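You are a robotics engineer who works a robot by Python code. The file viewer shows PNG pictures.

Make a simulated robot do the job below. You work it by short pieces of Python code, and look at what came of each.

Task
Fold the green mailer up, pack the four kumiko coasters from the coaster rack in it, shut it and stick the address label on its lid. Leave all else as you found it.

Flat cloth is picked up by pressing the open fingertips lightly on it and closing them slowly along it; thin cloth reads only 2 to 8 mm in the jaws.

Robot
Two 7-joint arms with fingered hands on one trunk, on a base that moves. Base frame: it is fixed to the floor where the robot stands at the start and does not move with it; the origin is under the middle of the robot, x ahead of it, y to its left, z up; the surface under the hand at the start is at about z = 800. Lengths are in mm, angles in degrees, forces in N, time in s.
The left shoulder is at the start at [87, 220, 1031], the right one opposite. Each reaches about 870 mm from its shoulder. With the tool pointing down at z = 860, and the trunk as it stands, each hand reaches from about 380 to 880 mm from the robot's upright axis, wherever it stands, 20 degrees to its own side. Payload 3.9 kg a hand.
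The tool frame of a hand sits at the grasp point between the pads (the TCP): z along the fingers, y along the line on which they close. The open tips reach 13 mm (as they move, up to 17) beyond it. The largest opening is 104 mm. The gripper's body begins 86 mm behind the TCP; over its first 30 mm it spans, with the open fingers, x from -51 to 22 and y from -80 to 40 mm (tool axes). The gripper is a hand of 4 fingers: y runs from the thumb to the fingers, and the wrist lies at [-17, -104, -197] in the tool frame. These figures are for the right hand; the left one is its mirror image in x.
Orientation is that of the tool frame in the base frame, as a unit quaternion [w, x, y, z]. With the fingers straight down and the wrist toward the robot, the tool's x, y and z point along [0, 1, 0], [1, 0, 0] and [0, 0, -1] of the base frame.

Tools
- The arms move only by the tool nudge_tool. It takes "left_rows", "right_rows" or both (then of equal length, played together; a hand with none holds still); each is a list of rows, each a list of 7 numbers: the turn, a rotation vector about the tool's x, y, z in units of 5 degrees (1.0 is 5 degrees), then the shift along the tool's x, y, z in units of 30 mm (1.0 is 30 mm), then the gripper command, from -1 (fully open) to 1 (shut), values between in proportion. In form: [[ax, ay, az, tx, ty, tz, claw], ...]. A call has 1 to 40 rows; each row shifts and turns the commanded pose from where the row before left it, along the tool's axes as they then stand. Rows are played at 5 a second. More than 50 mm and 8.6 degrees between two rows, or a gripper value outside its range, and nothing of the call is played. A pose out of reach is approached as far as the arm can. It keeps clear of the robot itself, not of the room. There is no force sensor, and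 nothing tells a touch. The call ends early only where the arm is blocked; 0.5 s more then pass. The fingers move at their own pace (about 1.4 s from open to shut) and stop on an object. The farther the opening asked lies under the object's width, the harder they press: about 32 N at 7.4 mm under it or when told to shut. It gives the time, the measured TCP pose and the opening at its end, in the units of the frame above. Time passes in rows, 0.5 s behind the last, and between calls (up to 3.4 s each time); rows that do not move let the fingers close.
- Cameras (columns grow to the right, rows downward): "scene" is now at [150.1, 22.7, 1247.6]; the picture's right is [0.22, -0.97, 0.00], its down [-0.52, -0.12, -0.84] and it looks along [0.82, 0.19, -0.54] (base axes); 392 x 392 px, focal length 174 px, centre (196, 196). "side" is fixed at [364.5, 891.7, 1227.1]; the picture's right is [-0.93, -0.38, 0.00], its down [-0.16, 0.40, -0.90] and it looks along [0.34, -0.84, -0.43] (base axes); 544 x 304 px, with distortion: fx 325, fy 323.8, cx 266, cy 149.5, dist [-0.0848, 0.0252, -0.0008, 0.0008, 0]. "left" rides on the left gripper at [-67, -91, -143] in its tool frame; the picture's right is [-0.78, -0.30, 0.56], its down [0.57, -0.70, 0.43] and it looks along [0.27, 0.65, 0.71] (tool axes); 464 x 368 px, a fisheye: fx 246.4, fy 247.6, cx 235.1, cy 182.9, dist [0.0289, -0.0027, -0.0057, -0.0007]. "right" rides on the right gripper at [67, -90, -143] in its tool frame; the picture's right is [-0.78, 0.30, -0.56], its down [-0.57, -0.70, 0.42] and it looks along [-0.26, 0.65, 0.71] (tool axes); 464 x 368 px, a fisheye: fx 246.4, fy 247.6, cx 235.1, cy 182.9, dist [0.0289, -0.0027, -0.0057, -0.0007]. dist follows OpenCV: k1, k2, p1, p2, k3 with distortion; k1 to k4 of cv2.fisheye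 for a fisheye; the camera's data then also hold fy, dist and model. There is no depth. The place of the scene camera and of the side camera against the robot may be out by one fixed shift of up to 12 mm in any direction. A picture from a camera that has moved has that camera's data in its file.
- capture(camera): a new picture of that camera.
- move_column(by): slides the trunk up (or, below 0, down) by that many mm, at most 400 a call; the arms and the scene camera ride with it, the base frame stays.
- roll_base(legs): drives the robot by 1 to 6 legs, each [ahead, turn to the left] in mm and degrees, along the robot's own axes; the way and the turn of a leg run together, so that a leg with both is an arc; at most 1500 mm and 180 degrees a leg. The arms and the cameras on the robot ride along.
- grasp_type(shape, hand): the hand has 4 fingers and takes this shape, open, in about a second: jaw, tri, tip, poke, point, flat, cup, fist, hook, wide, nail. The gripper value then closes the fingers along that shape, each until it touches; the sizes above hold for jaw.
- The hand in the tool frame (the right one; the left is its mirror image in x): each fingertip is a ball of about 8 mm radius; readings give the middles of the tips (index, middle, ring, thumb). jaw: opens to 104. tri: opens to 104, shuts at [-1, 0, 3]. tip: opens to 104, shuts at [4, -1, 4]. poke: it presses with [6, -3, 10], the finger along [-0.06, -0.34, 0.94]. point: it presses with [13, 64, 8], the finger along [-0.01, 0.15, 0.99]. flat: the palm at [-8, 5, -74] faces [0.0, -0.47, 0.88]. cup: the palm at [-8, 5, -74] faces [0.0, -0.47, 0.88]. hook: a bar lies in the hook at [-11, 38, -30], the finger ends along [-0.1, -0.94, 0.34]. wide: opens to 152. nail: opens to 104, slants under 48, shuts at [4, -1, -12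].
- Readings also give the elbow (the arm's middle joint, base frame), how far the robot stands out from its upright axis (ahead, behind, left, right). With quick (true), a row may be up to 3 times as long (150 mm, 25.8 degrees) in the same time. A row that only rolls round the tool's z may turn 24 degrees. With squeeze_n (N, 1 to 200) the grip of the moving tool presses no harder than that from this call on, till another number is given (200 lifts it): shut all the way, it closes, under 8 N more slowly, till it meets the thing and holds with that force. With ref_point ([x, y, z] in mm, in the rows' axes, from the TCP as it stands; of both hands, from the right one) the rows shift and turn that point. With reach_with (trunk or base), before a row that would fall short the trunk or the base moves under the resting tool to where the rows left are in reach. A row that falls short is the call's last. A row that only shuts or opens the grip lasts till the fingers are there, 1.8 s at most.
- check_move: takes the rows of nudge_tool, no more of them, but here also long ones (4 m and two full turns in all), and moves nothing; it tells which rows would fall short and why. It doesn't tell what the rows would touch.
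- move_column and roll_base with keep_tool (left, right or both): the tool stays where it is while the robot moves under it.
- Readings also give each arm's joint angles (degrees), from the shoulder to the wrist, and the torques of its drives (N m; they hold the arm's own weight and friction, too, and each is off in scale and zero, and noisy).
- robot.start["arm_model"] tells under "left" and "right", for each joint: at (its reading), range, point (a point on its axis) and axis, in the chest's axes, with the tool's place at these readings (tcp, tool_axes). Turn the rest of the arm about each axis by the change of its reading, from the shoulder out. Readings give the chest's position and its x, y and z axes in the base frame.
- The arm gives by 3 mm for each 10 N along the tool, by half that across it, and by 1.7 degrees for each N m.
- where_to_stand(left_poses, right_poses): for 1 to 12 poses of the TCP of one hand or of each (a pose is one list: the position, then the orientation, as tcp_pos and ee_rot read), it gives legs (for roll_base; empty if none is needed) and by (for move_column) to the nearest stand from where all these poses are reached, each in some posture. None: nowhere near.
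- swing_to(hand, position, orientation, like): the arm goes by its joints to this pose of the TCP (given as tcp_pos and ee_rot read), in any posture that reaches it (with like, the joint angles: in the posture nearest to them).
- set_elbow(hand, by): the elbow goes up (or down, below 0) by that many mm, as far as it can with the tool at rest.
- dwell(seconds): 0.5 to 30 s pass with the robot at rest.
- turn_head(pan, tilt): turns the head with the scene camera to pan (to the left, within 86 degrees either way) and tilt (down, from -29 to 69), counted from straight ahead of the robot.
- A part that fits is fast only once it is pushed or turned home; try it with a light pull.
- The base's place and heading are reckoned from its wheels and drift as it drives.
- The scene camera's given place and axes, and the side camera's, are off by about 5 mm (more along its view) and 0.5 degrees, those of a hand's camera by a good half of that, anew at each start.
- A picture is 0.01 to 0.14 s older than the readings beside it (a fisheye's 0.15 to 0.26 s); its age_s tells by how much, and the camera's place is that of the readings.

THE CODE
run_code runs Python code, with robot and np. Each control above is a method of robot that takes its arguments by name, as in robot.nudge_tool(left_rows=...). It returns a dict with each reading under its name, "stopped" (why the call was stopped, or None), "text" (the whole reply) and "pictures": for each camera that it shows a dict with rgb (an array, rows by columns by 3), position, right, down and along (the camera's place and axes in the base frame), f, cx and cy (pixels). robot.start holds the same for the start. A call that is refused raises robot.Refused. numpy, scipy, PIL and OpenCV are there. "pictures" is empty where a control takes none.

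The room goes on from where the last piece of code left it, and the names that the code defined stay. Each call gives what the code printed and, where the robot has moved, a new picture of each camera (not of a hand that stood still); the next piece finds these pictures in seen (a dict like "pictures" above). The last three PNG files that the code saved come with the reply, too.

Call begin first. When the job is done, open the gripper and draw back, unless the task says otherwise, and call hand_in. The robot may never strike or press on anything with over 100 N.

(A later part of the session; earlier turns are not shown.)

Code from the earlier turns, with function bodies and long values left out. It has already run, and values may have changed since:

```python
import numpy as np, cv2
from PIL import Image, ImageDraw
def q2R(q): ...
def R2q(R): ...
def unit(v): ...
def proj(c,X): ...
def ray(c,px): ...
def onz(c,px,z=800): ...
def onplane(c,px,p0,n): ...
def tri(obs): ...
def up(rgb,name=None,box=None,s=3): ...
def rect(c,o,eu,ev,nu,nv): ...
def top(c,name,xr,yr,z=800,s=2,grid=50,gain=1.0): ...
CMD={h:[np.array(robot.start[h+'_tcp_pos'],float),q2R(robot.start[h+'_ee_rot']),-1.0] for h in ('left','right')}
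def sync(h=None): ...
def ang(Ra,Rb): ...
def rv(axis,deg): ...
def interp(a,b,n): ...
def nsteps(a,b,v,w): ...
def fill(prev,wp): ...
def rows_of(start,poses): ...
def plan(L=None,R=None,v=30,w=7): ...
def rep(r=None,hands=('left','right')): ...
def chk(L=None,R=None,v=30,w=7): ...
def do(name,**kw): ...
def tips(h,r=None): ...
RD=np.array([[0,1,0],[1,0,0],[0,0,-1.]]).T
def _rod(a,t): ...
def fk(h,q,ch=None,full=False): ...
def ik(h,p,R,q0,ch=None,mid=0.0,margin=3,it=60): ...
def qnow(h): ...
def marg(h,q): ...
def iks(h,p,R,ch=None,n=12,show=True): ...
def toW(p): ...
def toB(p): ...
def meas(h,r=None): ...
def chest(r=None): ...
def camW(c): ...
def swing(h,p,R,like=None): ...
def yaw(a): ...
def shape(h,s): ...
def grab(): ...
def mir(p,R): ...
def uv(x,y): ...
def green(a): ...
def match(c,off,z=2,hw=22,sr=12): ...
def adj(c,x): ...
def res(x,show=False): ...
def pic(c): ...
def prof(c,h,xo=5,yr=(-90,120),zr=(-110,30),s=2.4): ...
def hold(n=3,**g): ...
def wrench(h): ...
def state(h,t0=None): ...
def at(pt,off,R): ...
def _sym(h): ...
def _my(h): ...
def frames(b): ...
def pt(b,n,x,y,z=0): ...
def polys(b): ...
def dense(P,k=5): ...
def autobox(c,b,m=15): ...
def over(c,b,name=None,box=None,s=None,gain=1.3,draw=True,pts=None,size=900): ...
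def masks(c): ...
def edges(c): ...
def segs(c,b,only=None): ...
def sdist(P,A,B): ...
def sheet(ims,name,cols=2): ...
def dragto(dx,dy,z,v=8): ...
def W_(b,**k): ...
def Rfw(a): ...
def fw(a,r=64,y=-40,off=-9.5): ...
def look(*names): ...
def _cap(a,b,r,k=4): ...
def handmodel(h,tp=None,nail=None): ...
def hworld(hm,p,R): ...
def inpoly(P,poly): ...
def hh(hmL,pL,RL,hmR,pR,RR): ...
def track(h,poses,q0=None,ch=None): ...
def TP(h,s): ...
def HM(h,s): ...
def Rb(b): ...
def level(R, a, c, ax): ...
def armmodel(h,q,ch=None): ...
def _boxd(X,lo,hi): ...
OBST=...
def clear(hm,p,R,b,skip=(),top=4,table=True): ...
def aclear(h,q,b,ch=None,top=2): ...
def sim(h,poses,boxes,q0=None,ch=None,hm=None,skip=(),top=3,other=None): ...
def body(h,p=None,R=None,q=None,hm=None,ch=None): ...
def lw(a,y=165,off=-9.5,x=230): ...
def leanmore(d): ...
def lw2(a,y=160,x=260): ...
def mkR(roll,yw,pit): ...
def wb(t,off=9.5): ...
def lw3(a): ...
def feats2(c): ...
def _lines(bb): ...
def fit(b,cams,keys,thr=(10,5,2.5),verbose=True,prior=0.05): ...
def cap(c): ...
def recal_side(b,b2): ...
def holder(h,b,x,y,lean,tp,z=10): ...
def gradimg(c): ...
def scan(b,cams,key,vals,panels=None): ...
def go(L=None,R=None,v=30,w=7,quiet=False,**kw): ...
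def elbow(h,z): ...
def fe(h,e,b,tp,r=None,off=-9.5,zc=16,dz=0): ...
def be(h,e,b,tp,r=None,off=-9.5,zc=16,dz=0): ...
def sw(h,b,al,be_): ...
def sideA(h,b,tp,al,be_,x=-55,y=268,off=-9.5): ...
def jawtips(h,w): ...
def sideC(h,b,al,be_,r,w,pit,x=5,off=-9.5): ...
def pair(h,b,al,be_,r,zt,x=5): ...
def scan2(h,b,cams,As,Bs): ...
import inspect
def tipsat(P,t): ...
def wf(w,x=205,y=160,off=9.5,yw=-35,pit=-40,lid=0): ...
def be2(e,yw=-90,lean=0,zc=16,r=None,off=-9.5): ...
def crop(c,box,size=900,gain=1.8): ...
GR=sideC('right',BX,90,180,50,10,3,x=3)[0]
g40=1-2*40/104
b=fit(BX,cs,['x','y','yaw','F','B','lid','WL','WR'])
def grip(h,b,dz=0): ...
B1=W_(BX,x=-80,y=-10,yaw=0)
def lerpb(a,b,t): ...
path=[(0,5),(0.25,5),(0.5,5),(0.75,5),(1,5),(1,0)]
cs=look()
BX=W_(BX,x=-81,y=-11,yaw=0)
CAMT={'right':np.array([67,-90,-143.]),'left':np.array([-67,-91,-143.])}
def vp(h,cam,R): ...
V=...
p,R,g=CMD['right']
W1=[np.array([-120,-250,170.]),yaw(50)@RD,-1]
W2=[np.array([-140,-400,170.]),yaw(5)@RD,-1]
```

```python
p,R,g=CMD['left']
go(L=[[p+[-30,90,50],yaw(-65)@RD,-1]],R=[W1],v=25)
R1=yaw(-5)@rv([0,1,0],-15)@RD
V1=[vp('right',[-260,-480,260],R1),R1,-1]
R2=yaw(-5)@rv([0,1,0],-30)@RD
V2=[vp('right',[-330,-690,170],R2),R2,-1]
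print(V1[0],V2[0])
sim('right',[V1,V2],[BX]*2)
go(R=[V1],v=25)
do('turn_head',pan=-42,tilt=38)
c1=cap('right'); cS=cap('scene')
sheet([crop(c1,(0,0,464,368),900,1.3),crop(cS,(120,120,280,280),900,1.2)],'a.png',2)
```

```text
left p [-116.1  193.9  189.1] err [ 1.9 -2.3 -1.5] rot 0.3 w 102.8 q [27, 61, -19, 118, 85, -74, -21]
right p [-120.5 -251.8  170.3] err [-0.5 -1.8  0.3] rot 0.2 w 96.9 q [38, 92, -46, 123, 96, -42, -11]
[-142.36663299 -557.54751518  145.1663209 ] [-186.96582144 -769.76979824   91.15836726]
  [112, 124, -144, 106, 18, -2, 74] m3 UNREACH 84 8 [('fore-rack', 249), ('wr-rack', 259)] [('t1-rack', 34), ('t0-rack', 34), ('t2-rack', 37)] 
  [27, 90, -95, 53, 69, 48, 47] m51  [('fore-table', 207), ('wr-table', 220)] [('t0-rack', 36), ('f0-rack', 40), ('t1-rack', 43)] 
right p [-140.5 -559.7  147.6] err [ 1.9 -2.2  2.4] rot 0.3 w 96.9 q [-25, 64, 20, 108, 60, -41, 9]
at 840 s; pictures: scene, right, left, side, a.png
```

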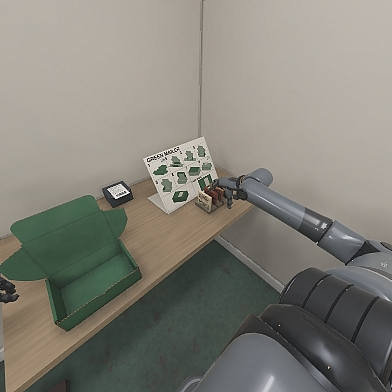

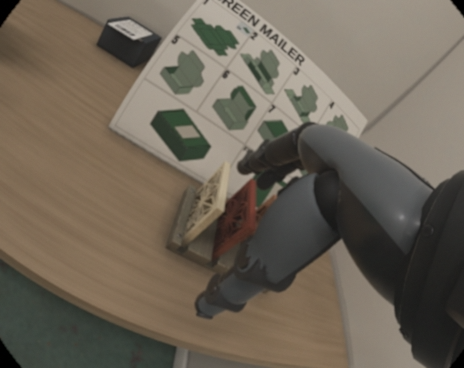

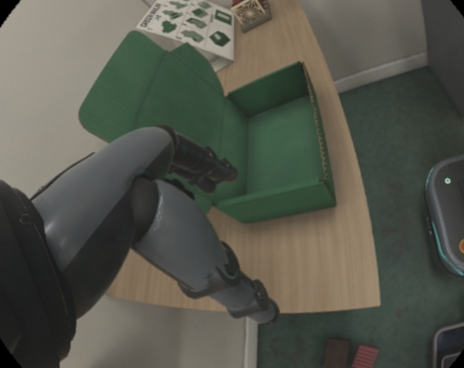

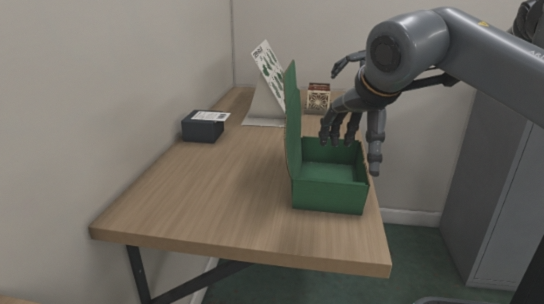

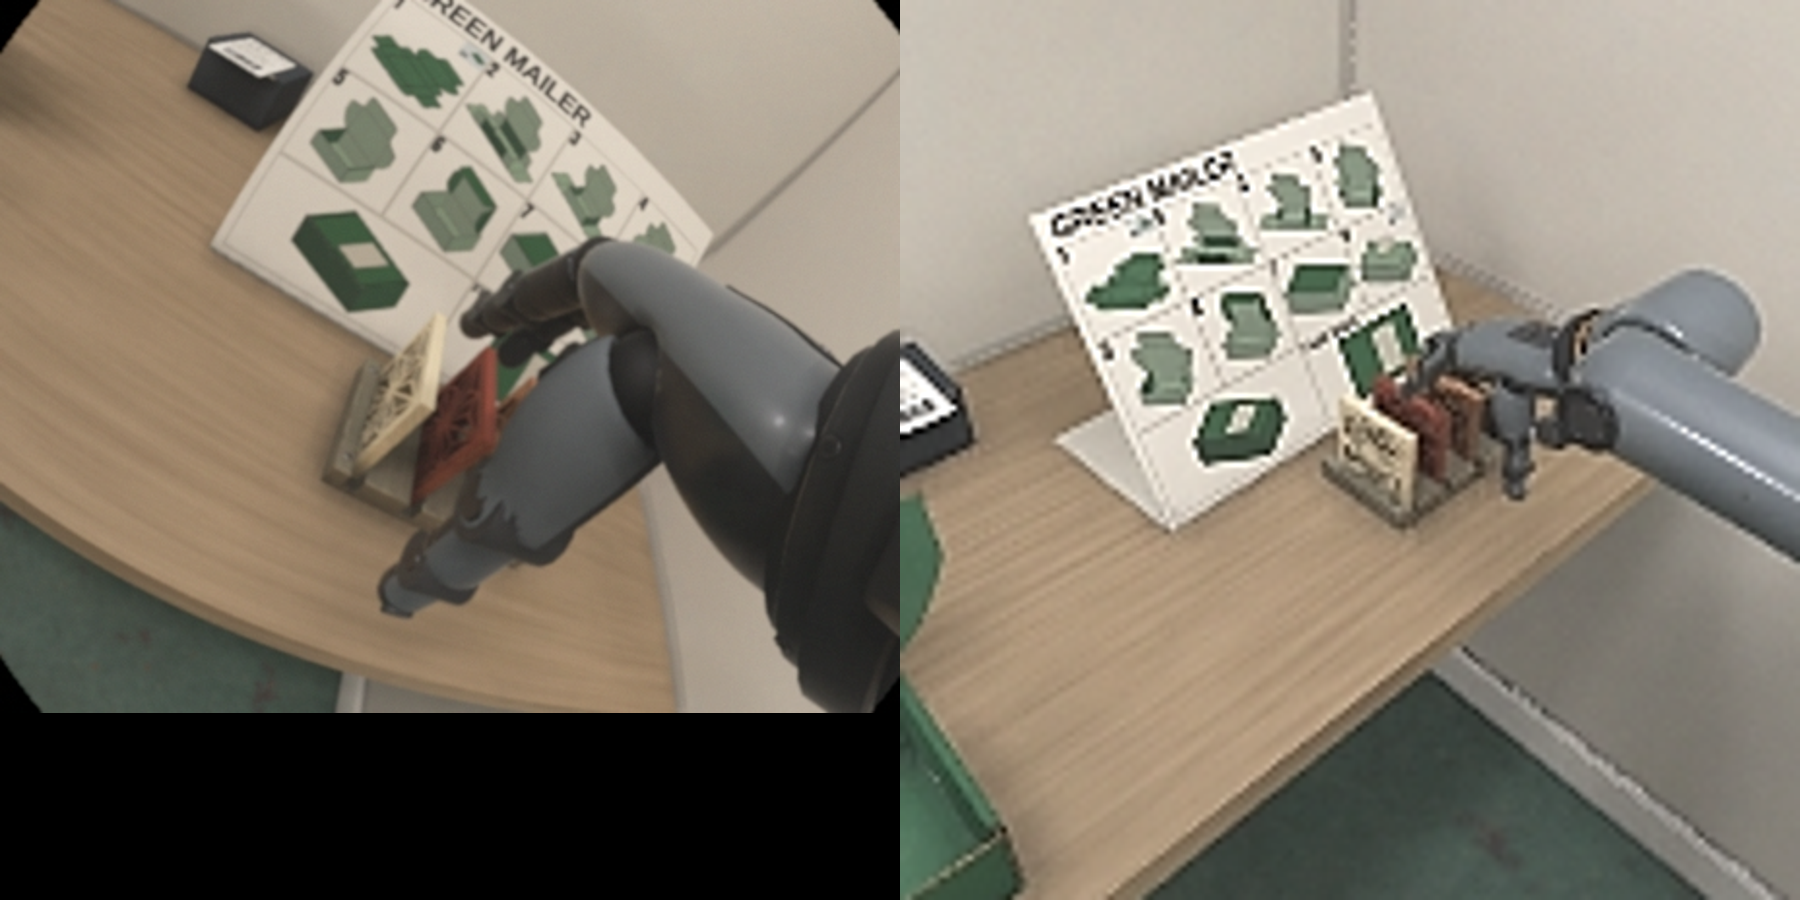

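```python
R2=yaw(-22)@rv([0,1,0],-15)@RD
V2=[vp('right',[-250,-610,250],R2),R2,-1]
R3=yaw(-15)@rv([0,1,0],-28)@RD
V3=[vp('right',[-310,-690,190],R3),R3,-1]
print(V2[0],V3[0])
print(chk(R=[V2,V3]))
for v in (V2,V3): print(clear(HM('right','jaw'),v[0],v[1],BX))
go(R=[V2],v=20); c2=cap('right')
go(R=[V3],v=20); c3=cap('right')
sheet([crop(c2,(0,0,464,368),900,1.3),crop(c3,(0,0,464,368),900,1.3)],'a.png',2)
```

```text
[-160.17935088 -718.55172563  135.1663209 ] [-185.7364234  -792.65982909  105.99093487]
every row is in reach
right fingertips at the last pose, as now bent (base frame): [[596.0, -605.0, 931.0], [596.0, -628.0, 931.0], [593.0, -652.0, 933.0], [490.0, -611.0, 877.0]]
{'stopped': None, 'text': 'every row is in reach\nright fingertips at the last pose, as now bent (base frame): [[596.0, -605.0, 931.0], [596.0, -628.0, 931.0], [593.0, -652.0, 933.0], [490.0, -611.0, 877.0]]', 'every row is in reach': '', 'right fingertips at the last pose, as now bent (base frame)': [[596.0, -605.0, 931.0], [596.0, -628.0, 931.0], [593.0, -652.0, 933.0], [490.0, -611.0, 877.0]], 'pictures': {}}
[('t0-rack', 27), ('t1-rack', 29), ('f0-rack', 35), ('f1-rack', 38)]
[('t0-rack', 48), ('f0-rack', 52), ('t1-rack', 67), ('f1-rack', 70)]
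right p [-160.2 -718.8  135.5] err [ 0.  -0.2  0.3] rot 0.5 w 96.9 q [-16, 66, 20, 84, 63, -38, 5]
right p [-184.3 -794.8  106.3] err [ 1.5 -2.1  0.3] rot 0.3 w 96.9 q [-6, 60, 31, 59, 96, -39, -50]
at 848 s; pictures: scene, right, side, a.png
```

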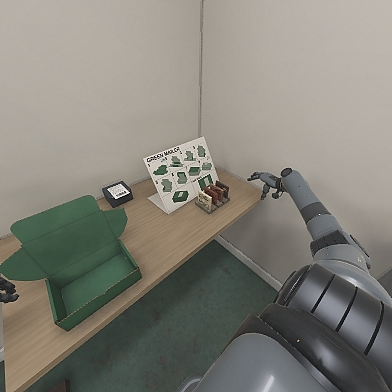

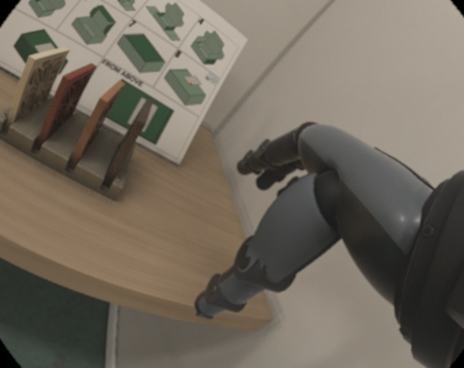

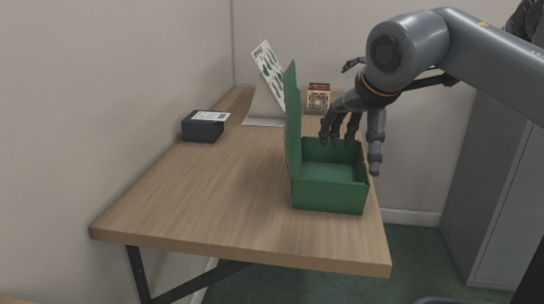

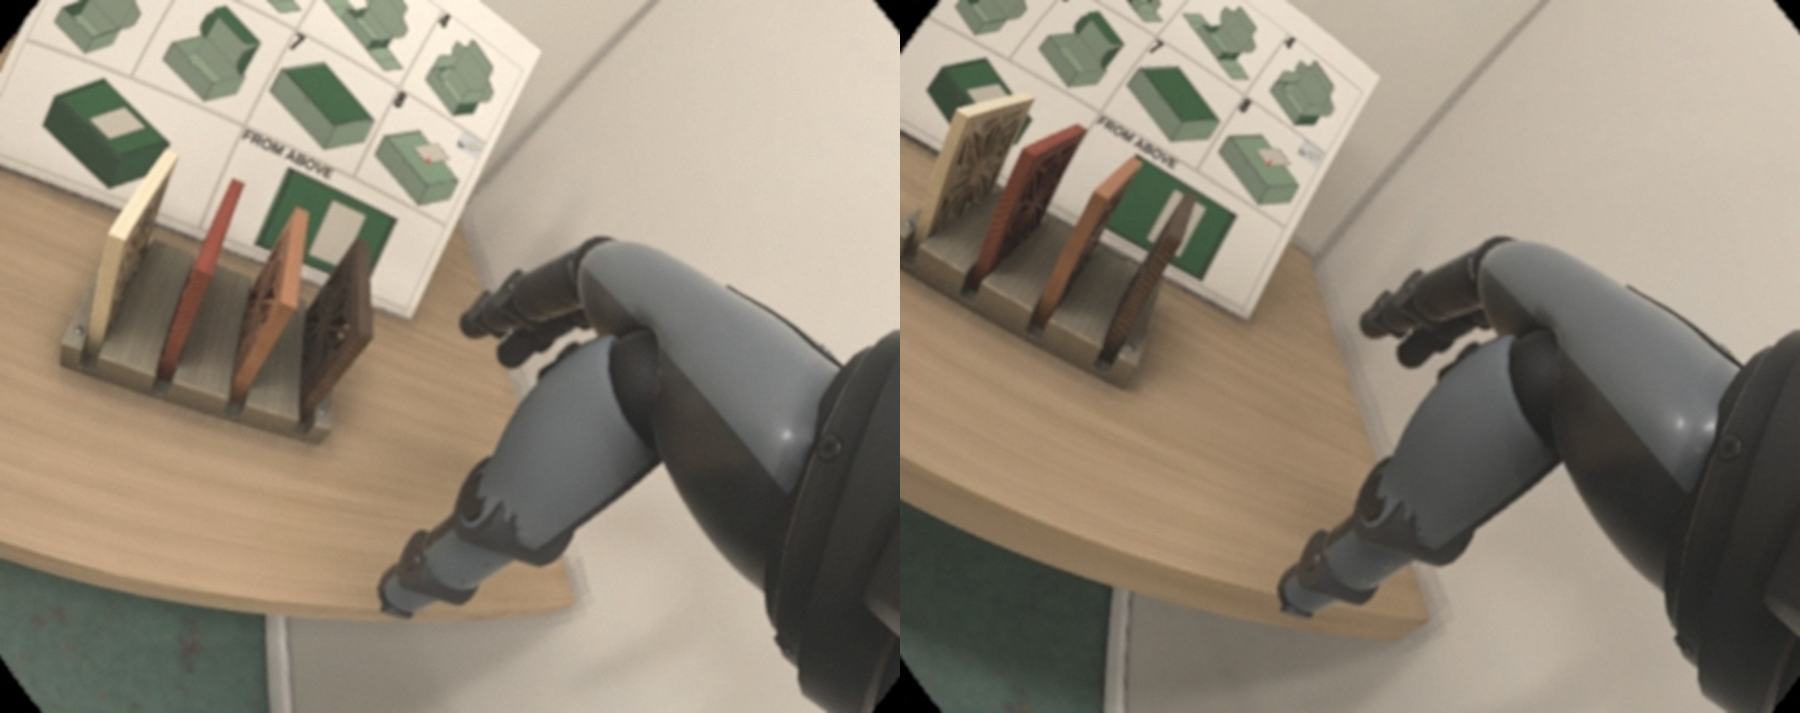

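```python
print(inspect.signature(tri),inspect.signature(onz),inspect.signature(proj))
k=464/900
print('table corner',onz(c2,np.array([575,603])*k,0),onz(c3,np.array([527,622])*k,0),'back',onz(c2,np.array([462,215])*k,0))
def grid(c,box,s,gain=1.4,step=10):
    x0,y0,x1,y1=box
    im=Image.fromarray(np.clip(c['rgb'][y0:y1,x0:x1].astype(float)*gain,0,255).astype('uint8')).resize(((x1-x0)*s,(y1-y0)*s),Image.BICUBIC)
    d=ImageDraw.Draw(im)
    for x in range(-(-x0//step)*step,x1,step):
        d.line([( (x-x0)*s,0),((x-x0)*s,6)],fill=(0,255,255)); d.text(((x-x0)*s+2,6),str(x),fill=(0,255,255))
    for y in range(-(-y0//step)*step,y1,step):
        d.line([(0,(y-y0)*s),(6,(y-y0)*s)],fill=(0,255,255)); d.text((8,(y-y0)*s-4),str(y),fill=(0,255,255))
    return im
grid(c2,(20,60,200,240),6).save('a.png'); grid(c3,(0,35,180,215),6).save('b.png'); grid(c1,(150,145,290,285),7).save('c.png')
```

```text
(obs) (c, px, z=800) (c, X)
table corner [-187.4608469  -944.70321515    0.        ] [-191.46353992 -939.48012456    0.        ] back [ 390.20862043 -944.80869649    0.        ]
at 848 s; pictures: a.png, b.png, c.png
```

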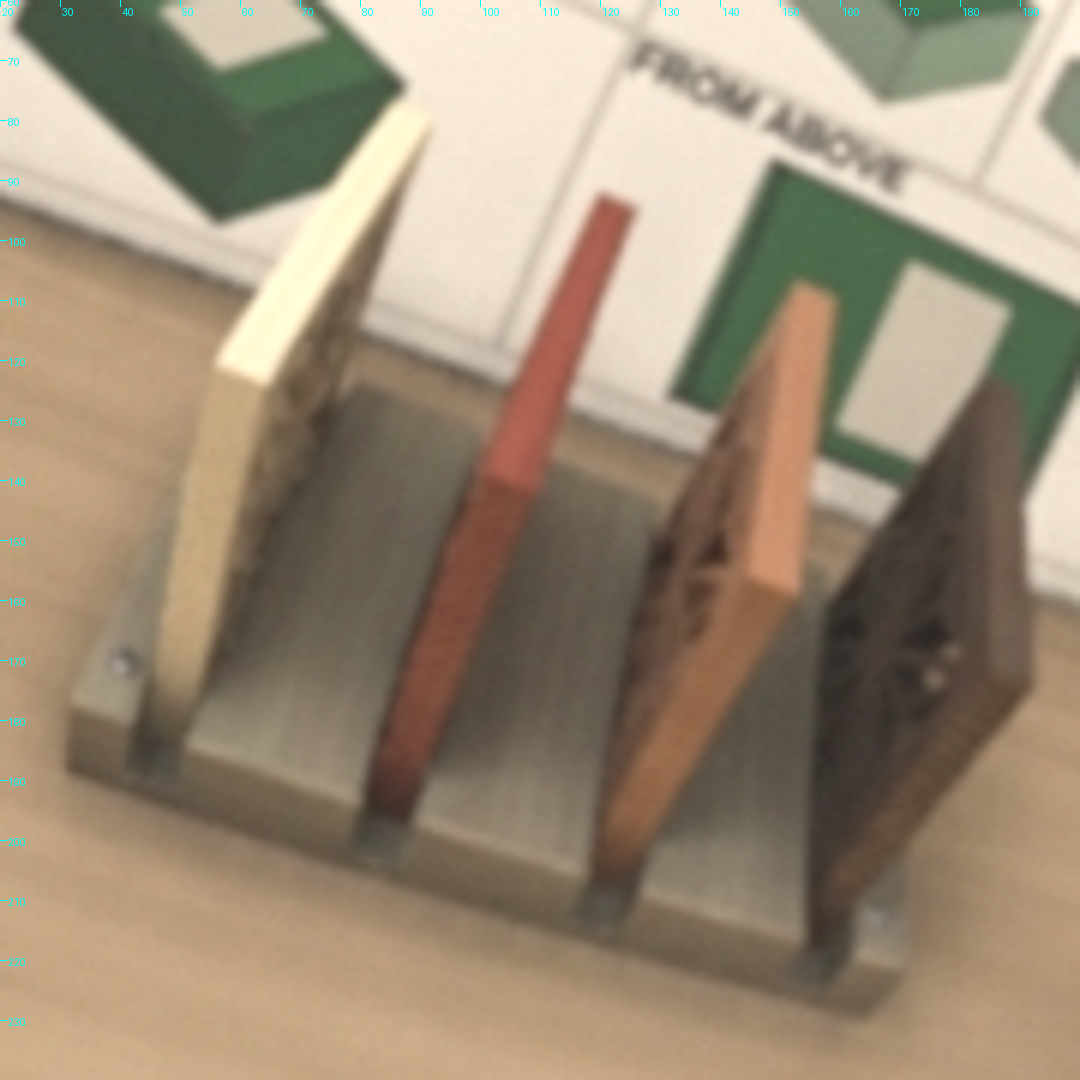

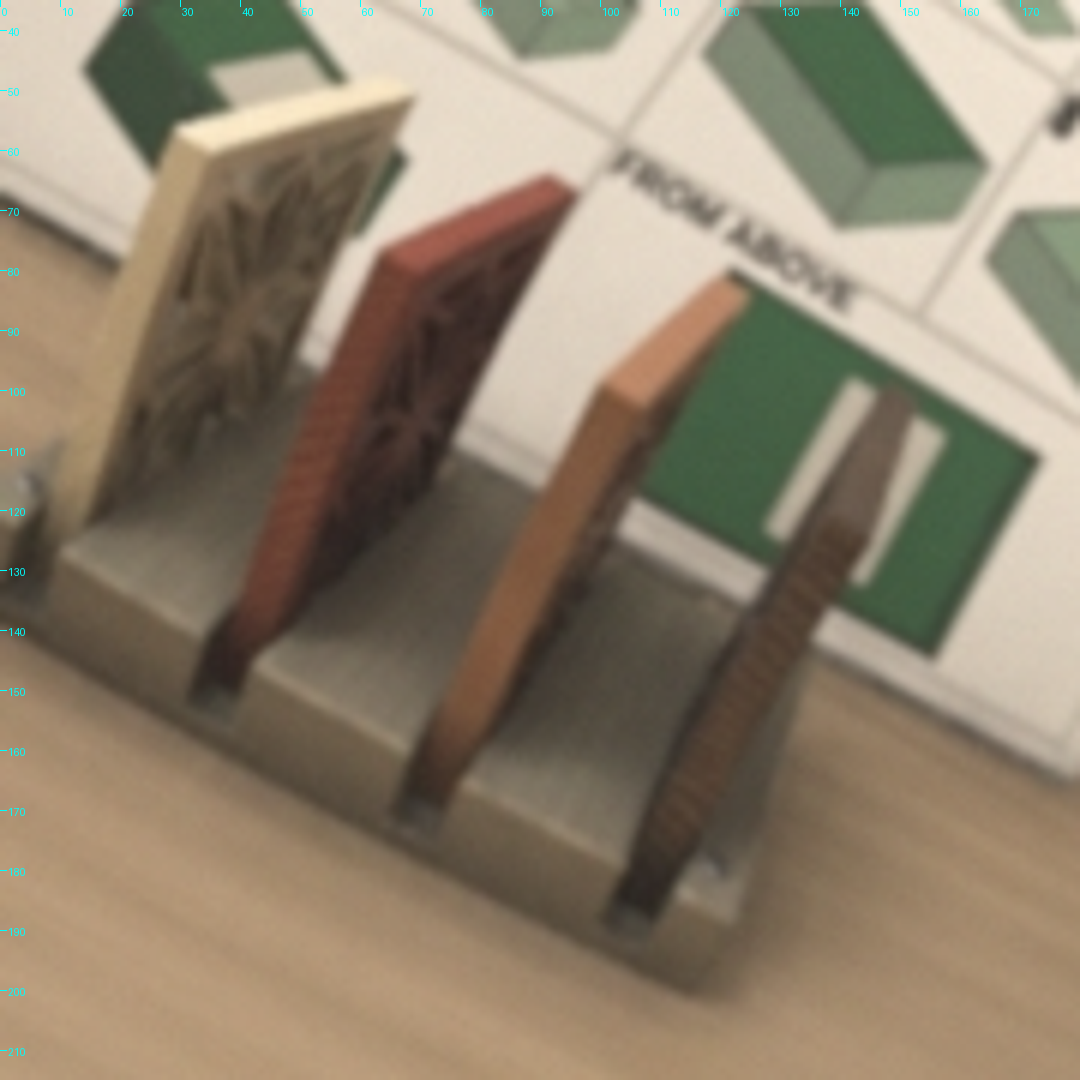

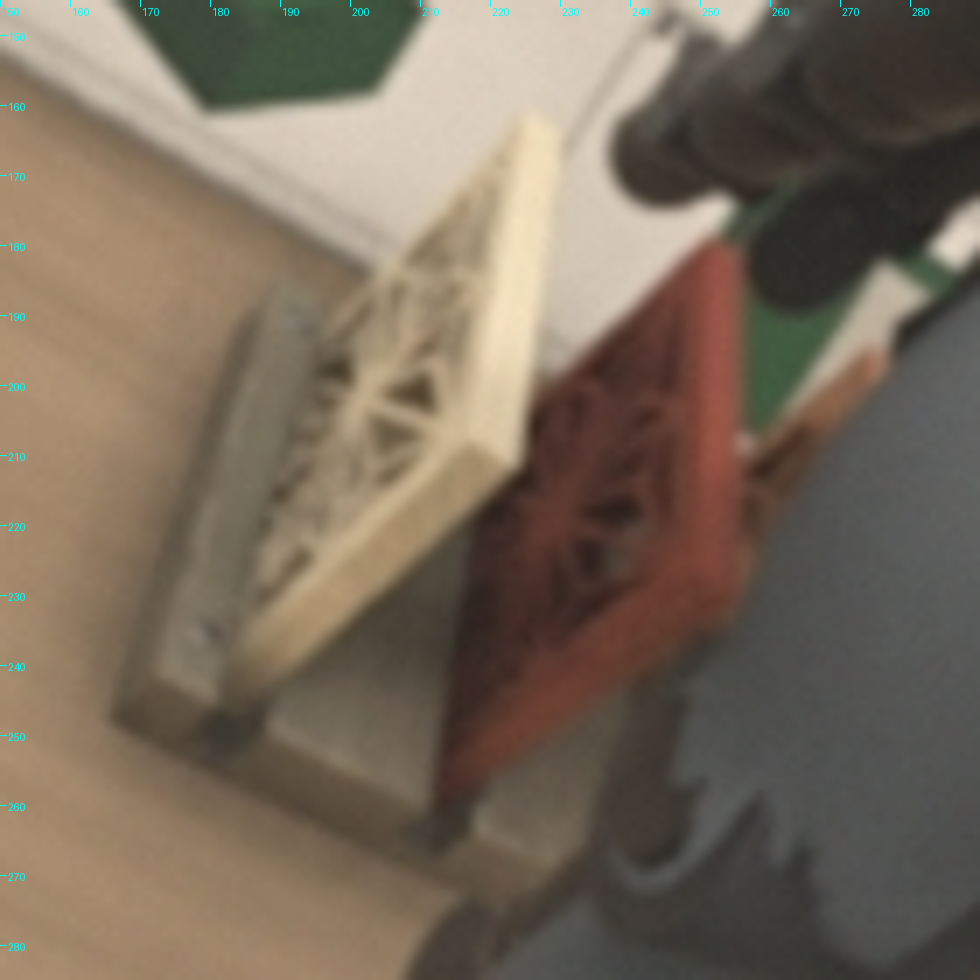

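```python
OBST['table']=((-200,-945,-35),(420,252,0)); OBST['wallR']=((-3000,-1300,-800),(600,-955,2000))
f2=lambda x,y:(c2,(20+x/6,60+y/6)); f3=lambda x,y:(c3,(x/6,35+y/6)); f1=lambda x,y:(c1,(150+x/7,145+y/7))
T_={'cream nl':[f2(216,365),f3(174,130),f1(467,435)],'cream nr':[f2(268,384),f3(213,154),f1(522,470)],'cream fl':[f2(398,103),f3(388,78),f1(527,112)],'cream fr':[f2(432,120),f3(418,94),f1(566,132)],
'red nl':[f2(480,468),f3(381,252),f1(686,562)],'red nr':[f2(538,490),f3(422,274)],'red fl':[f2(601,192),f3(548,173),f1(713,235)],'red fr':[f2(637,208),f3(579,193)],
'or nl':[f2(747,576),f3(599,383)],'or nr':[f2(800,593),f3(640,408)],'or fl':[f2(796,280),f3(724,273)],'or fr':[f2(836,295),f3(752,292)],
'dk nl':[f2(990,672),f3(826,512)],'dk nr':[f2(1034,686),f3(866,536)],'dk fl':[f2(986,374),f3(889,383)],'dk fr':[f2(1020,392),f3(918,402)],
'rack nr top':[f2(903,970),f3(738,922)],'rack nr bot':[f2(866,1018),f3(697,993)],'rack nl top':[f2(70,706),f1(152,675)],'rack nl bot':[f2(66,768),f1(112,718)],
'slot3 r':[f2(642,895),f3(468,782)],'slot2 r':[f2(417,822),f3(250,662),f1(468,825)],'slot1 r':[f2(184,745),f3(60,548),f1(266,730)],
'slot3 floor':[f2(600,930),f3(408,832)],'or bot':[f2(615,885),f3(425,800)]}
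for k,v in T_.items():
    r=tri(v); print(k,np.round(r[0],1) if isinstance(r,tuple) else np.round(r,1), np.round(r[1],1) if isinstance(r,tuple) else '')
```

```text
cream nl [ -77.  -565.8   94.5] [0.9 0.4 0.5]
cream nr [ -78.2 -575.4   95.3] [1.4 0.8 0.8]
cream fl [  13.  -565.1   94.3] [0.5 0.3 0.2]
cream fr [  12.7 -573.5   94.9] [1.1 0.5 0.8]
red nl [ -74.  -610.4   92.9] [1.3 0.8 0.3]
red nr [ -74.9 -619.6   93.6] [0.6 0.5]
red fl [  12.  -610.4   95.2] [0.6 0.6 0.6]
red fr [  16.5 -618.    92.8] [0.2 0.2]
or nl [ -74.8 -655.9   93. ] [0.5 0.5]
or nr [ -75.  -664.6   93.4] [0.2 0.1]
or fl [  17.7 -655.2   93.4] [0.9 0.9]
or fr [  17.3 -663.6   93.7] [0.2 0.2]
dk nl [ -76.7 -700.3   94.7] [0.4 0.4]
dk nr [ -76.5 -708.5   94.9] [0. 0.]
dk fl [  16.4 -700.9   92.8] [0.2 0.3]
dk fr [  14.4 -708.9   93.4] [0.  0.1]
rack nr top [ -83.8 -723.1   17.9] [0.9 1. ]
rack nr bot [ -85.4 -722.9   -0.3] [0.7 0.8]
rack nl top [ -89.5 -552.4   21.2] [0.1 0. ]
rack nl bot [ -90.2 -552.6    4.4] [0.3 0.2]
slot3 r [ -85.2 -666.1   18.8] [0.9 0.9]
slot2 r [ -86.  -620.    19.5] [0.4 0.3 0.2]
slot1 r [ -88.  -575.5   20.8] [0.8 0.8 0.1]
slot3 floor [ -87.7 -660.6    5.5] [0.4 0.4]
or bot [ -78.7 -661.     7.8] [1.1 1.2]
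at 848 s; pictures: none, as the robot has not moved
```

```python
print([j['range'] for j in robot.start['arm_model']['right']['joints']] if 'joints' in robot.start['arm_model']['right'] else robot.start['arm_model']['right'])
CO=[(-32,-570.0),(-30,-614.7),(-29,-659.8),(-30.5,-704.7)]
def pick(i,yw=-90,dz=0,pit=0):
    R=yaw(yw)@RD; c=np.array([CO[i][0],CO[i][1],94.5-14+dz])
    return [at(c,[-8,0,0],R),R]
for yw in (-90,90):
    for i in (0,3):
        print(yw,i); iks('right',*pick(i,yw))
```

```text
{'at': [91.78, 57.55, -45.33, 85.76, -107.47, 97.67, -136.5], 'range': [[-66.0, 170.0], [-23.0, 147.0], [-147.0, 147.0], [2.0, 144.0], [-164.0, 164.0], [-115.0, 115.0], [-172.0, 172.0]], 'point': [[69.8, -153.6, 0.1], [90.3, -216.8, 20.3], [156.4, -269.9, 38.9], [323.6, -372.0, 97.9], [399.1, -317.4, 161.9], [479.6, -114.6, 261.4], [512.7, -114.6, 217.5]], 'axis': [[-0.0001, -0.9554, 0.2955], [0.0313, -0.2953, -0.9549], [0.7615, -0.6117, 0.2141], [-0.4774, -0.3059, 0.8237], [0.4935, 0.6823, 0.5394], [-0.5502, 0.7252, -0.4139], [0.6017, 0.0006, -0.7987]], 'slides': [False, False, False, False, False, False, False], 'tcp': [584.0, -97.7, 64.9], 'tool_axes': [[-0.0006, 1.0, 0.0004], [1.0, 0.0006, -0.0001], [-0.0001, 0.0004, -1.0]]}
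-90 0
   right [71, 66, -93, 44, -107, 68, -87] margin 42 elbow [-352. -425.  415.] wrist [ -41. -466.  277.]
   right [53, 66, -69, 66, 52, -79, 110] margin 36 elbow [-381. -443.  365.] wrist [ -41. -466.  277.]
   right [53, 11, 56, 45, -63, -73, 64] margin 34 elbow [-313. -258.  265.] wrist [ -41. -466.  277.]
   right [50, 10, 63, 66, 121, 75, -138] margin 33 elbow [-325. -260.  249.] wrist [ -41. -466.  277.]
-90 3
90 0
90 3
at 848 s; pictures: none, as the robot has not moved
```

```python
r=do('dwell',seconds=0.5)
print({k:v for k,v in r.items() if 'base' in k or 'stand' in k or 'column' in k or 'chest' in k})
C0=chest(); print(C0)
def chs(dx,dz=0): return (C0[0]+[dx,0,dz],C0[1])
def handover(c,yw,tilt):
    # c coaster centre; right tool yaw, pitch
    RR=yaw(yw)@rv([0,1,0],-tilt)@RD
    pR=at(np.array(c,float),[-8,0,31],RR)
    zL=-RR[:,1]; xL=RR[:,2]; yL=np.cross(zL,xL); RL=np.column_stack([xL,yL,zL])
    pL=at(np.array(c,float),[5,0,4.5],RL)
    return [pL,RL],[pR,RR]
for dx in (110,):
    for i in (0,3):
        print('pick',i); iks('right',*pick(i,-90),ch=chs(dx)); print(' up'); iks('right',*pick(i,-90,110),ch=chs(dx))
    for c,yw,t in [((-60,-250,170),45,50),((-60,-250,170),20,50),((-60,-250,170),70,50)]:
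        Lh,Rh=handover(c,yw,t); print('ho',c,yw,t); iks('right',*Rh,ch=chs(dx)); iks('left',*Lh,ch=chs(dx))
```

```text
{'stands out': [598.0, 235.0, 539.0, 857.0], 'chest position': [-66.1, 75.3, 1212.1], 'chest axes': [[0.9787, 0.2055, -0.0001], [-0.2055, 0.9787, 0.0001], [0.0001, -0.0001, 1.0]]}
(array([-643.70910776,    3.05496586,  412.1       ]), array([[ 1.00002842, -0.00520591,  0.00007793],
       [ 0.00520591,  1.00002842, -0.00011801],
       [-0.0001    ,  0.0001    ,  1.        ]]))
pick 0
   right [63, 89, -88, 79, -115, 70, -74] margin 45 elbow [-336. -484.  451.] wrist [ -41. -466.  277.]
   right [31, 86, -56, 97, 50, -80, 121] margin 35 elbow [-370. -497.  397.] wrist [ -41. -466.  277.]
   right [30, 4, 55, 96, 137, 86, -147] margin 25 elbow [-295. -247.  172.] wrist [ -41. -466.  277.]
   right [34, 2, 47, 80, -50, -82, 50] margin 25 elbow [-274. -230.  185.] wrist [ -41. -466.  277.]
   right [68, -7, 97, 78, -86, -54, 39] margin 16 elbow [-189. -158.  296.] wrist [ -41. -466.  277.]
 up
   right [72, 98, -83, 84, -112, 81, -82] margin 34 elbow [-367. -489.  488.] wrist [ -41. -466.  387.]
   right [57, 99, -74, 105, 63, -84, 117] margin 31 elbow [-381. -495.  474.] wrist [ -41. -466.  387.]
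   right [55, -2, 63, 84, -67, -82, 35] margin 21 elbow [-207. -196.  256.] wrist [ -41. -466.  387.]
   right [36, 10, 51, 102, 134, 99, -154] margin 16 elbow [-264. -271.  199.] wrist [ -41. -466.  387.]
   right [121, 20, 139, 101, 41, 23, -151] margin 8 elbow [-186. -206.  573.] wrist [ -41. -466.  387.]
pick 3
   right [27, 78, -45, 69, 49, -70, 98] margin 45 elbow [-362. -490.  361.] wrist [ -39. -600.  277.]
   right [46, 21, 64, 51, -54, -67, 45] margin 44 elbow [-231. -317.  251.] wrist [ -39. -600.  277.]
   right [37, 24, 66, 69, 139, 74, -151] margin 21 elbow [-267. -338.  225.] wrist [ -39. -600.  277.]
   right [90, 35, 139, 71, 59, 25, -162] margin 8 elbow [-172. -320.  444.] wrist [ -39. -600.  277.]
 up
   right [61, 21, 74, 57, -67, -72, 34] margin 43 elbow [-190. -302.  311.] wrist [ -39. -600.  387.]
   right [41, 93, -56, 78, 61, -75, 96] margin 40 elbow [-372. -498.  438.] wrist [ -39. -600.  387.]
   right [41, 30, 59, 75, 142, 88, -155] margin 17 elbow [-257. -360.  252.] wrist [ -39. -600.  387.]
   right [108, 41, 137, 74, 38, 29, -155] margin 10 elbow [-191. -321.  534.] wrist [ -39. -600.  387.]
ho (-60, -250, 170) 45 50
   right [-29, 45, 8, 113, -43, 42, 85] margin 31 elbow [-568. -422.  230.] wrist [-224. -427.  236.]
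   right [-40, 106, 4, 112, -132, -45, -146] margin 26 elbow [-455. -501.  480.] wrist [-225. -427.  236.]
   right [-26, 30, 24, 131, 108, -53, -60] margin 13 elbow [-568. -369.  184.] wrist [-224. -427.  236.]
   left [66, 20, -69, 93, 74, -40, 48] margin 43 elbow [-176.  245.  318.] wrist [-36. -78. 316.]
   left [106, 21, -117, 91, 51, 8, 109] margin 30 elbow [-162.  196.  497.] wrist [-36. -78. 316.]
   left [122, 8, -126, 73, -134, -23, -43] margin 21 elbow [-199.  113.  551.] wrist [-36. -78. 316.]
ho (-60, -250, 170) 20 50
   right [-35, 16, 12, 127, -82, 29, 106] margin 17 elbow [-618. -296.  175.] wrist [-284. -341.  236.]
   right [-44, 63, 17, 132, -146, -6, -154] margin 12 elbow [-591. -469.  325.] wrist [-284. -341.  236.]
   right [-23, -20, 29, 128, -104, 63, 103] margin 3 elbow [-539. -132.  145.] wrist [-284. -341.  236.]
   left [95, 11, -113, 56, 4, 47, 136] margin 34 elbow [-160.  161.  429.] wrist [  34. -105.  316.]
   left [68, 7, -54, 68, 99, -63, 2] margin 30 elbow [-180.  176.  318.] wrist [  34. -105.  316.]
   left [115, -3, -131, 47, -144, -54, -44] margin 16 elbow [-198.   77.  495.] wrist [  34. -105.  316.]
ho (-60, -250, 170) 70 50
   right [-9, 82, -23, 100, 0, 61, 58] margin 44 elbow [-459. -505.  358.] wrist [-134. -480.  236.]
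   right [-6, 33, 26, 110, 119, -84, -65] margin 31 elbow [-468. -387.  174.] wrist [-134. -480.  236.]
   right [86, 97, -122, 96, -149, -69, -132] margin 15 elbow [-365. -487.  493.] wrist [-134. -480.  236.]
   left [90, 26, -89, 87, -118, 27, -85] margin 46 elbow [-154.  233.  439.] wrist [-111.  -84.  316.]
   left [51, 15, -65, 102, 29, -54, 85] margin 38 elbow [-217.  242.  246.] wrist [-111.  -84.  316.]
at 850 s; pictures: scene, side
```

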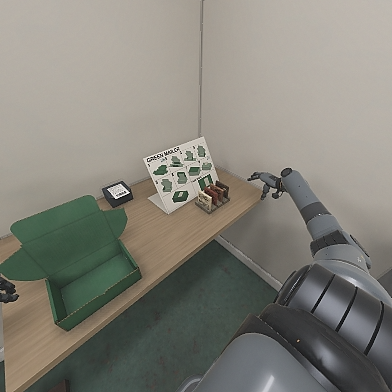

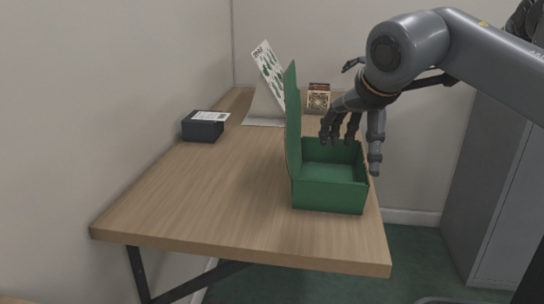

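```python
import time
from scipy.spatial.transform import Rotation as Rot
ch=chs(100)
def handover(c,yw,pit,rol,side,sg):
    RR=yaw(yw)@rv([0,1,0],pit)@rv([1,0,0],rol)@RD
    pR=at(np.array(c,float),[-8,0,31],RR)
    zL=-side*RR[:,1]; xL=sg*RR[:,2]; yL=np.cross(zL,xL); RL=np.column_stack([xL,yL,zL])
    pL=at(np.array(c,float),[5,0,4.5],RL)
    return [pL,RL],[pR,RR]
def place(k,yw=-90,x=12,y=0,dz=0,b=None):
    b=b or BX; R=Rb(b)@yaw(yw)@RD
    return [at(pt(b,'floor',x,y,1.25+4.5+9*k+dz),[5,0,4.5],R),R]
t=time.time(); o=ik('left',*place(0),qnow('left'),ch); print(o,time.time()-t)
print(track('left',[place(0,dz=120),place(0)],None,ch))
iks('left',*place(0),ch=ch);print(); iks('left',*place(0,dz=110),ch=ch)
```

```text
(array([ 33.31850143,  34.59551982, -52.38581932, 105.31592561,  66.5765964 , -63.0546019 , -32.84565402]), np.float64(2.203768247129693e-07), np.float64(4.549524625612709e-08), array([[-474.70622277,  156.92268853,  412.20837   ],
       [-463.81466637,  225.45545252,  415.40661674],
       [-418.51800922,  270.99706325,  357.02358067],
       [-293.7867083 ,  354.52061762,  218.02194889],
       [-220.96579926,  268.56092222,  207.60261161],
       [ -57.23348315,   93.40687434,  208.04302623],
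       [ -57.23559857,   60.35608728,  164.18081601]])) 0.007064104080200195
[(array([ 45.13697375,  43.41040664, -50.02685227, 116.53262484,  77.50596493, -67.71996384, -21.61329171]), np.float64(1.979422730002796e-13), np.float64(1.810394532324587e-14), array([[-474.70622277,  156.92268853,  412.20837   ],
       [-460.52794502,  224.68344952,  417.95640394],
       [-405.58951927,  277.87860854,  376.88867717],
       [-256.77445597,  380.51759608,  281.09986453],
       [-193.42488035,  287.40480611,  291.93318232],
       [ -57.2336649 ,   93.40649308,  328.04331326],
       [ -57.23559837,   60.35608726,  284.18081578]])), (array([ 38.82555812,  38.9547312 , -58.85941186, 105.85368272,  70.59041342, -57.18023745, -30.3478654 ]), np.float64(1.738017887788356e-13), np.float64(1.1217576022340315e-14), array([[-474.70622277,  156.92268853,  412.20837   ],
       [-462.21491467,  225.12106557,  416.51404053],
       [-411.90189497,  274.73307559,  366.09861735],
       [-276.59718377,  367.16933803,  243.6076999 ],
       [-208.72149413,  278.38547614,  225.97786051],
       [ -57.23351523,   93.40678721,  208.04309164],
       [ -57.23559837,   60.35608726,  164.18081578]]))]
   left [66, 46, -93, 86, -64, 33, 120] margin 52 elbow [-212.  363.  352.] wrist [-57.  93. 208.]
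   left [38, 38, -57, 106, 70, -58, -31] margin 38 elbow [-280.  365.  238.] wrist [-57.  93. 208.]
   left [108, 24, -134, 90, -154, -19, -107] margin 10 elbow [-174.  213.  510.] wrist [-57.  93. 208.]

   left [84, 54, -100, 97, -53, 35, 124] margin 47 elbow [-208.  375.  445.] wrist [-57.  93. 318.]
   left [50, 47, -56, 116, 80, -62, -21] margin 28 elbow [-249.  389.  304.] wrist [-57.  93. 318.]
   left [125, 31, -135, 100, -157, -24, -96] margin 7 elbow [-213.  222.  599.] wrist [-57.  93. 318.]
at 850 s; pictures: none, as the robot has not moved
```

```python
RNG=np.array(robot.start['arm_model']['right']['range'])
RNGL=np.array(robot.start['arm_model']['left']['range'])
def interp(A,B,n):
    rv_=Rot.from_matrix(B[1]@A[1].T).as_rotvec()
    return [[A[0]+(B[0]-A[0])*t,Rot.from_rotvec(rv_*t).as_matrix()@A[1]] for t in np.linspace(0,1,n+1)[1:]]
def follow(h,poses,q,ch):
    rg=RNG if h=='right' else RNGL; m=99; j6=99; tr=0
    for p,R in poses:
        q2,e1,e2,P=ik(h,p,R,q,ch)
        if e1>1 or e2>0.5: return None
        tr+=np.abs(q2-q).max(); q=q2; m=min(m,(q-rg[:,0]).min(),(rg[:,1]-q).min()); j6=min(j6,-q[5])
    return q,m,j6,tr
qL=np.array([45,43,-50,116,77,-68,-22.]); PL0=place(0,dz=130)
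qR=np.array([45,90,-65,100,60,-83,115.]); PR0=pick(0,-90,100)
res=[]; t=time.time()
for c in [(-80,-280,150),(-80,-200,190),(-90,-100,200),(-20,-330,150)]:
  for yw in (-90,-60,-30,0,30,60,90):
    for pit in (-35,0,25):
      for rol in (0,):
        Rr=None
        for side in (1,-1):
          for sg in (1,-1):
            Lh,Rh=handover(c,yw,pit,rol,side,sg)
            if Rr is None:
                n=int(abs(yw+90)//25)+4
                poses=[[PR0[0]+(Rh[0]-PR0[0])*s,yaw(-90+(yw+90)*s)@rv([0,1,0],pit*s)@RD] for s in np.linspace(0,1,n+1)[1:]]
                Rr=follow('right',poses,qR,ch) or False
            if not Rr or Rr[2]<15: continue
            ang=np.degrees(Rot.from_matrix(Lh[1]@PL0[1].T).magnitude())
            if ang>150: continue
            Lr=follow('left',interp(PL0,Lh,int(ang//25)+3),qL,ch)
            if not Lr: continue
            res.append((min(Rr[1],Lr[1],Rr[2]-10,Lr[2]-10),c,yw,pit,side,sg,Rr[0].round(0),round(Rr[1]),round(Rr[2]),Lr[0].round(0),round(Lr[1]),round(Lr[2]),round(ang)))
res.sort(key=lambda r:-r[0]); print(time.time()-t,len(res))
for r in res[:22]: print(round(r[0]),*r[1:6],r[6].astype(int).tolist(),r[7],r[8],r[9].astype(int).tolist(),*r[10:])
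```

```text
Traceback (most recent call last):
  File "code136", line 31, in <module>
    Lr=follow('left',interp(PL0,Lh,int(ang//25)+3),qL,ch)
  File "code136", line 9, in follow
    q2,e1,e2,P=ik(h,p,R,q,ch)
               ~~^^^^^^^^^^^^
TypeError: 'numpy.float64' object is not callable
at 850 s; pictures: none, as the robot has not moved
```

```python
import re
libs={k:v for k,v in globals().items() if k.startswith('lib') and isinstance(v,str)}
names_=set()
for k_,v_ in libs.items():
    names_|=set(re.findall(r'^def (\w+)',v_,flags=re.M))
    for m_ in re.finditer(r'^def (ang|interp|follow|pick|place|crop|grid|grip|vp|chs|lerpb)\b.*(\n[ \t].*)*',v_,flags=re.M): print(k_,m_.group(0))
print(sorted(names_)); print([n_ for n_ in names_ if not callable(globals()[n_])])
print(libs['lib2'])
```

```text
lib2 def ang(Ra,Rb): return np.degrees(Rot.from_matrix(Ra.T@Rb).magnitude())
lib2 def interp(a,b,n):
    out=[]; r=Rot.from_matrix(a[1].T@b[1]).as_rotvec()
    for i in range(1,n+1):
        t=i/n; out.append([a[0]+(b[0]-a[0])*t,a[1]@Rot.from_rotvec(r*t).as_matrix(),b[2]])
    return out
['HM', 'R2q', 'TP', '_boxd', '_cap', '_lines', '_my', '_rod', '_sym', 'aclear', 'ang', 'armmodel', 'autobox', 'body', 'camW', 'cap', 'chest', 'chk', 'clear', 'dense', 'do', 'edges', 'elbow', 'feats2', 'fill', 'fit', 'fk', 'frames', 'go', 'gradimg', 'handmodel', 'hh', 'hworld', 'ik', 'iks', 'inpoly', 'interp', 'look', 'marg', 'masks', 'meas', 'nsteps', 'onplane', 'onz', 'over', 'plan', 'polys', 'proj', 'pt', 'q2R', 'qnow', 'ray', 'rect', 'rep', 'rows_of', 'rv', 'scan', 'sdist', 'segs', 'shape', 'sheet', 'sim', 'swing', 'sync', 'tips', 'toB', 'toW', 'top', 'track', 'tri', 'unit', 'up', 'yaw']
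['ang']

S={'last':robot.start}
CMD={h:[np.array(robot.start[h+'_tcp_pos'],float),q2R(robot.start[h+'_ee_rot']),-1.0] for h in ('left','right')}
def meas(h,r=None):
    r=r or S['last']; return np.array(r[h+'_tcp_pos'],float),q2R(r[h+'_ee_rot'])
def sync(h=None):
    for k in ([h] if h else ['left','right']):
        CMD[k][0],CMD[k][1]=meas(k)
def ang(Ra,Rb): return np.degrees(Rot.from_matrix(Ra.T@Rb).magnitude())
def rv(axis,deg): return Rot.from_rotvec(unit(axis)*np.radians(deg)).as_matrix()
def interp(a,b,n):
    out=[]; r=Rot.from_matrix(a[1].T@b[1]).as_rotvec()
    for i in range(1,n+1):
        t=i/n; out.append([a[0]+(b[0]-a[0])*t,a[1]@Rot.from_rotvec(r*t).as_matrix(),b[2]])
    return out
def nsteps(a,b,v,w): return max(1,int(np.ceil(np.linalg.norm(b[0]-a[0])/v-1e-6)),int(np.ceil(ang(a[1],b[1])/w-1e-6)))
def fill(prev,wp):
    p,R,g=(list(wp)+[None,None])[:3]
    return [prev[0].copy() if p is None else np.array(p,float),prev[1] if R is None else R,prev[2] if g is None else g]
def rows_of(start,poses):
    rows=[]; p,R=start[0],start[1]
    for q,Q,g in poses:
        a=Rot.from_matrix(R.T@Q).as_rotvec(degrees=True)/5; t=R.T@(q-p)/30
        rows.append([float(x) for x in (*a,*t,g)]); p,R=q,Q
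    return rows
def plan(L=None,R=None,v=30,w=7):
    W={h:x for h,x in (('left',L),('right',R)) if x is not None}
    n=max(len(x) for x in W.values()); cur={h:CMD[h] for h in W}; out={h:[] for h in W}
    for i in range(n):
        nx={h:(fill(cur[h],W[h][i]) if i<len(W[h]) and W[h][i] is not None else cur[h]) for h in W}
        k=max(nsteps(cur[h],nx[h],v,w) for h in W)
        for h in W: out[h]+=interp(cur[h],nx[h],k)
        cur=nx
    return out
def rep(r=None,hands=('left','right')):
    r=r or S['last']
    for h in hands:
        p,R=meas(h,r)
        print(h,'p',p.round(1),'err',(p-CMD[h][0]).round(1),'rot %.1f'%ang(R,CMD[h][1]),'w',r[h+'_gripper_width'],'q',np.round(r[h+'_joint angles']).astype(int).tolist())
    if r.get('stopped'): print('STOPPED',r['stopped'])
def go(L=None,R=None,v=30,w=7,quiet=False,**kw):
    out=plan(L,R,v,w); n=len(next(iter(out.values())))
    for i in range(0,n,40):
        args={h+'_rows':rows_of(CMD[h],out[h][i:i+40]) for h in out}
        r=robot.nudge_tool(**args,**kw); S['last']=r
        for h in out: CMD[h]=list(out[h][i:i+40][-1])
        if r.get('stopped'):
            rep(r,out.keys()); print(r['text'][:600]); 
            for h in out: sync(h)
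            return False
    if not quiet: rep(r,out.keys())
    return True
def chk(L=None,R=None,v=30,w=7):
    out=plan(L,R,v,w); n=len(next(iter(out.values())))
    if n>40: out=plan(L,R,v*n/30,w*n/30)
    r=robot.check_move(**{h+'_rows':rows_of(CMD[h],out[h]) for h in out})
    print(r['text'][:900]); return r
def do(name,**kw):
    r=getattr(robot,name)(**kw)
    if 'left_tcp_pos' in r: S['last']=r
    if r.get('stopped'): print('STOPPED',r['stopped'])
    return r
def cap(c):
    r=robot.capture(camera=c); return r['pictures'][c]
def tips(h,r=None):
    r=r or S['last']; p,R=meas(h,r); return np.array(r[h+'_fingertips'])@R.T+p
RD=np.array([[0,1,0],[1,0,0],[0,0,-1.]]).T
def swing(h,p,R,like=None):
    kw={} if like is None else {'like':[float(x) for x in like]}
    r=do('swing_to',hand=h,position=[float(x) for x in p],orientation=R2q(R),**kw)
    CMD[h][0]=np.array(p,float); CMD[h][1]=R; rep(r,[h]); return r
at 850 s; pictures: none, as the robot has not moved
```

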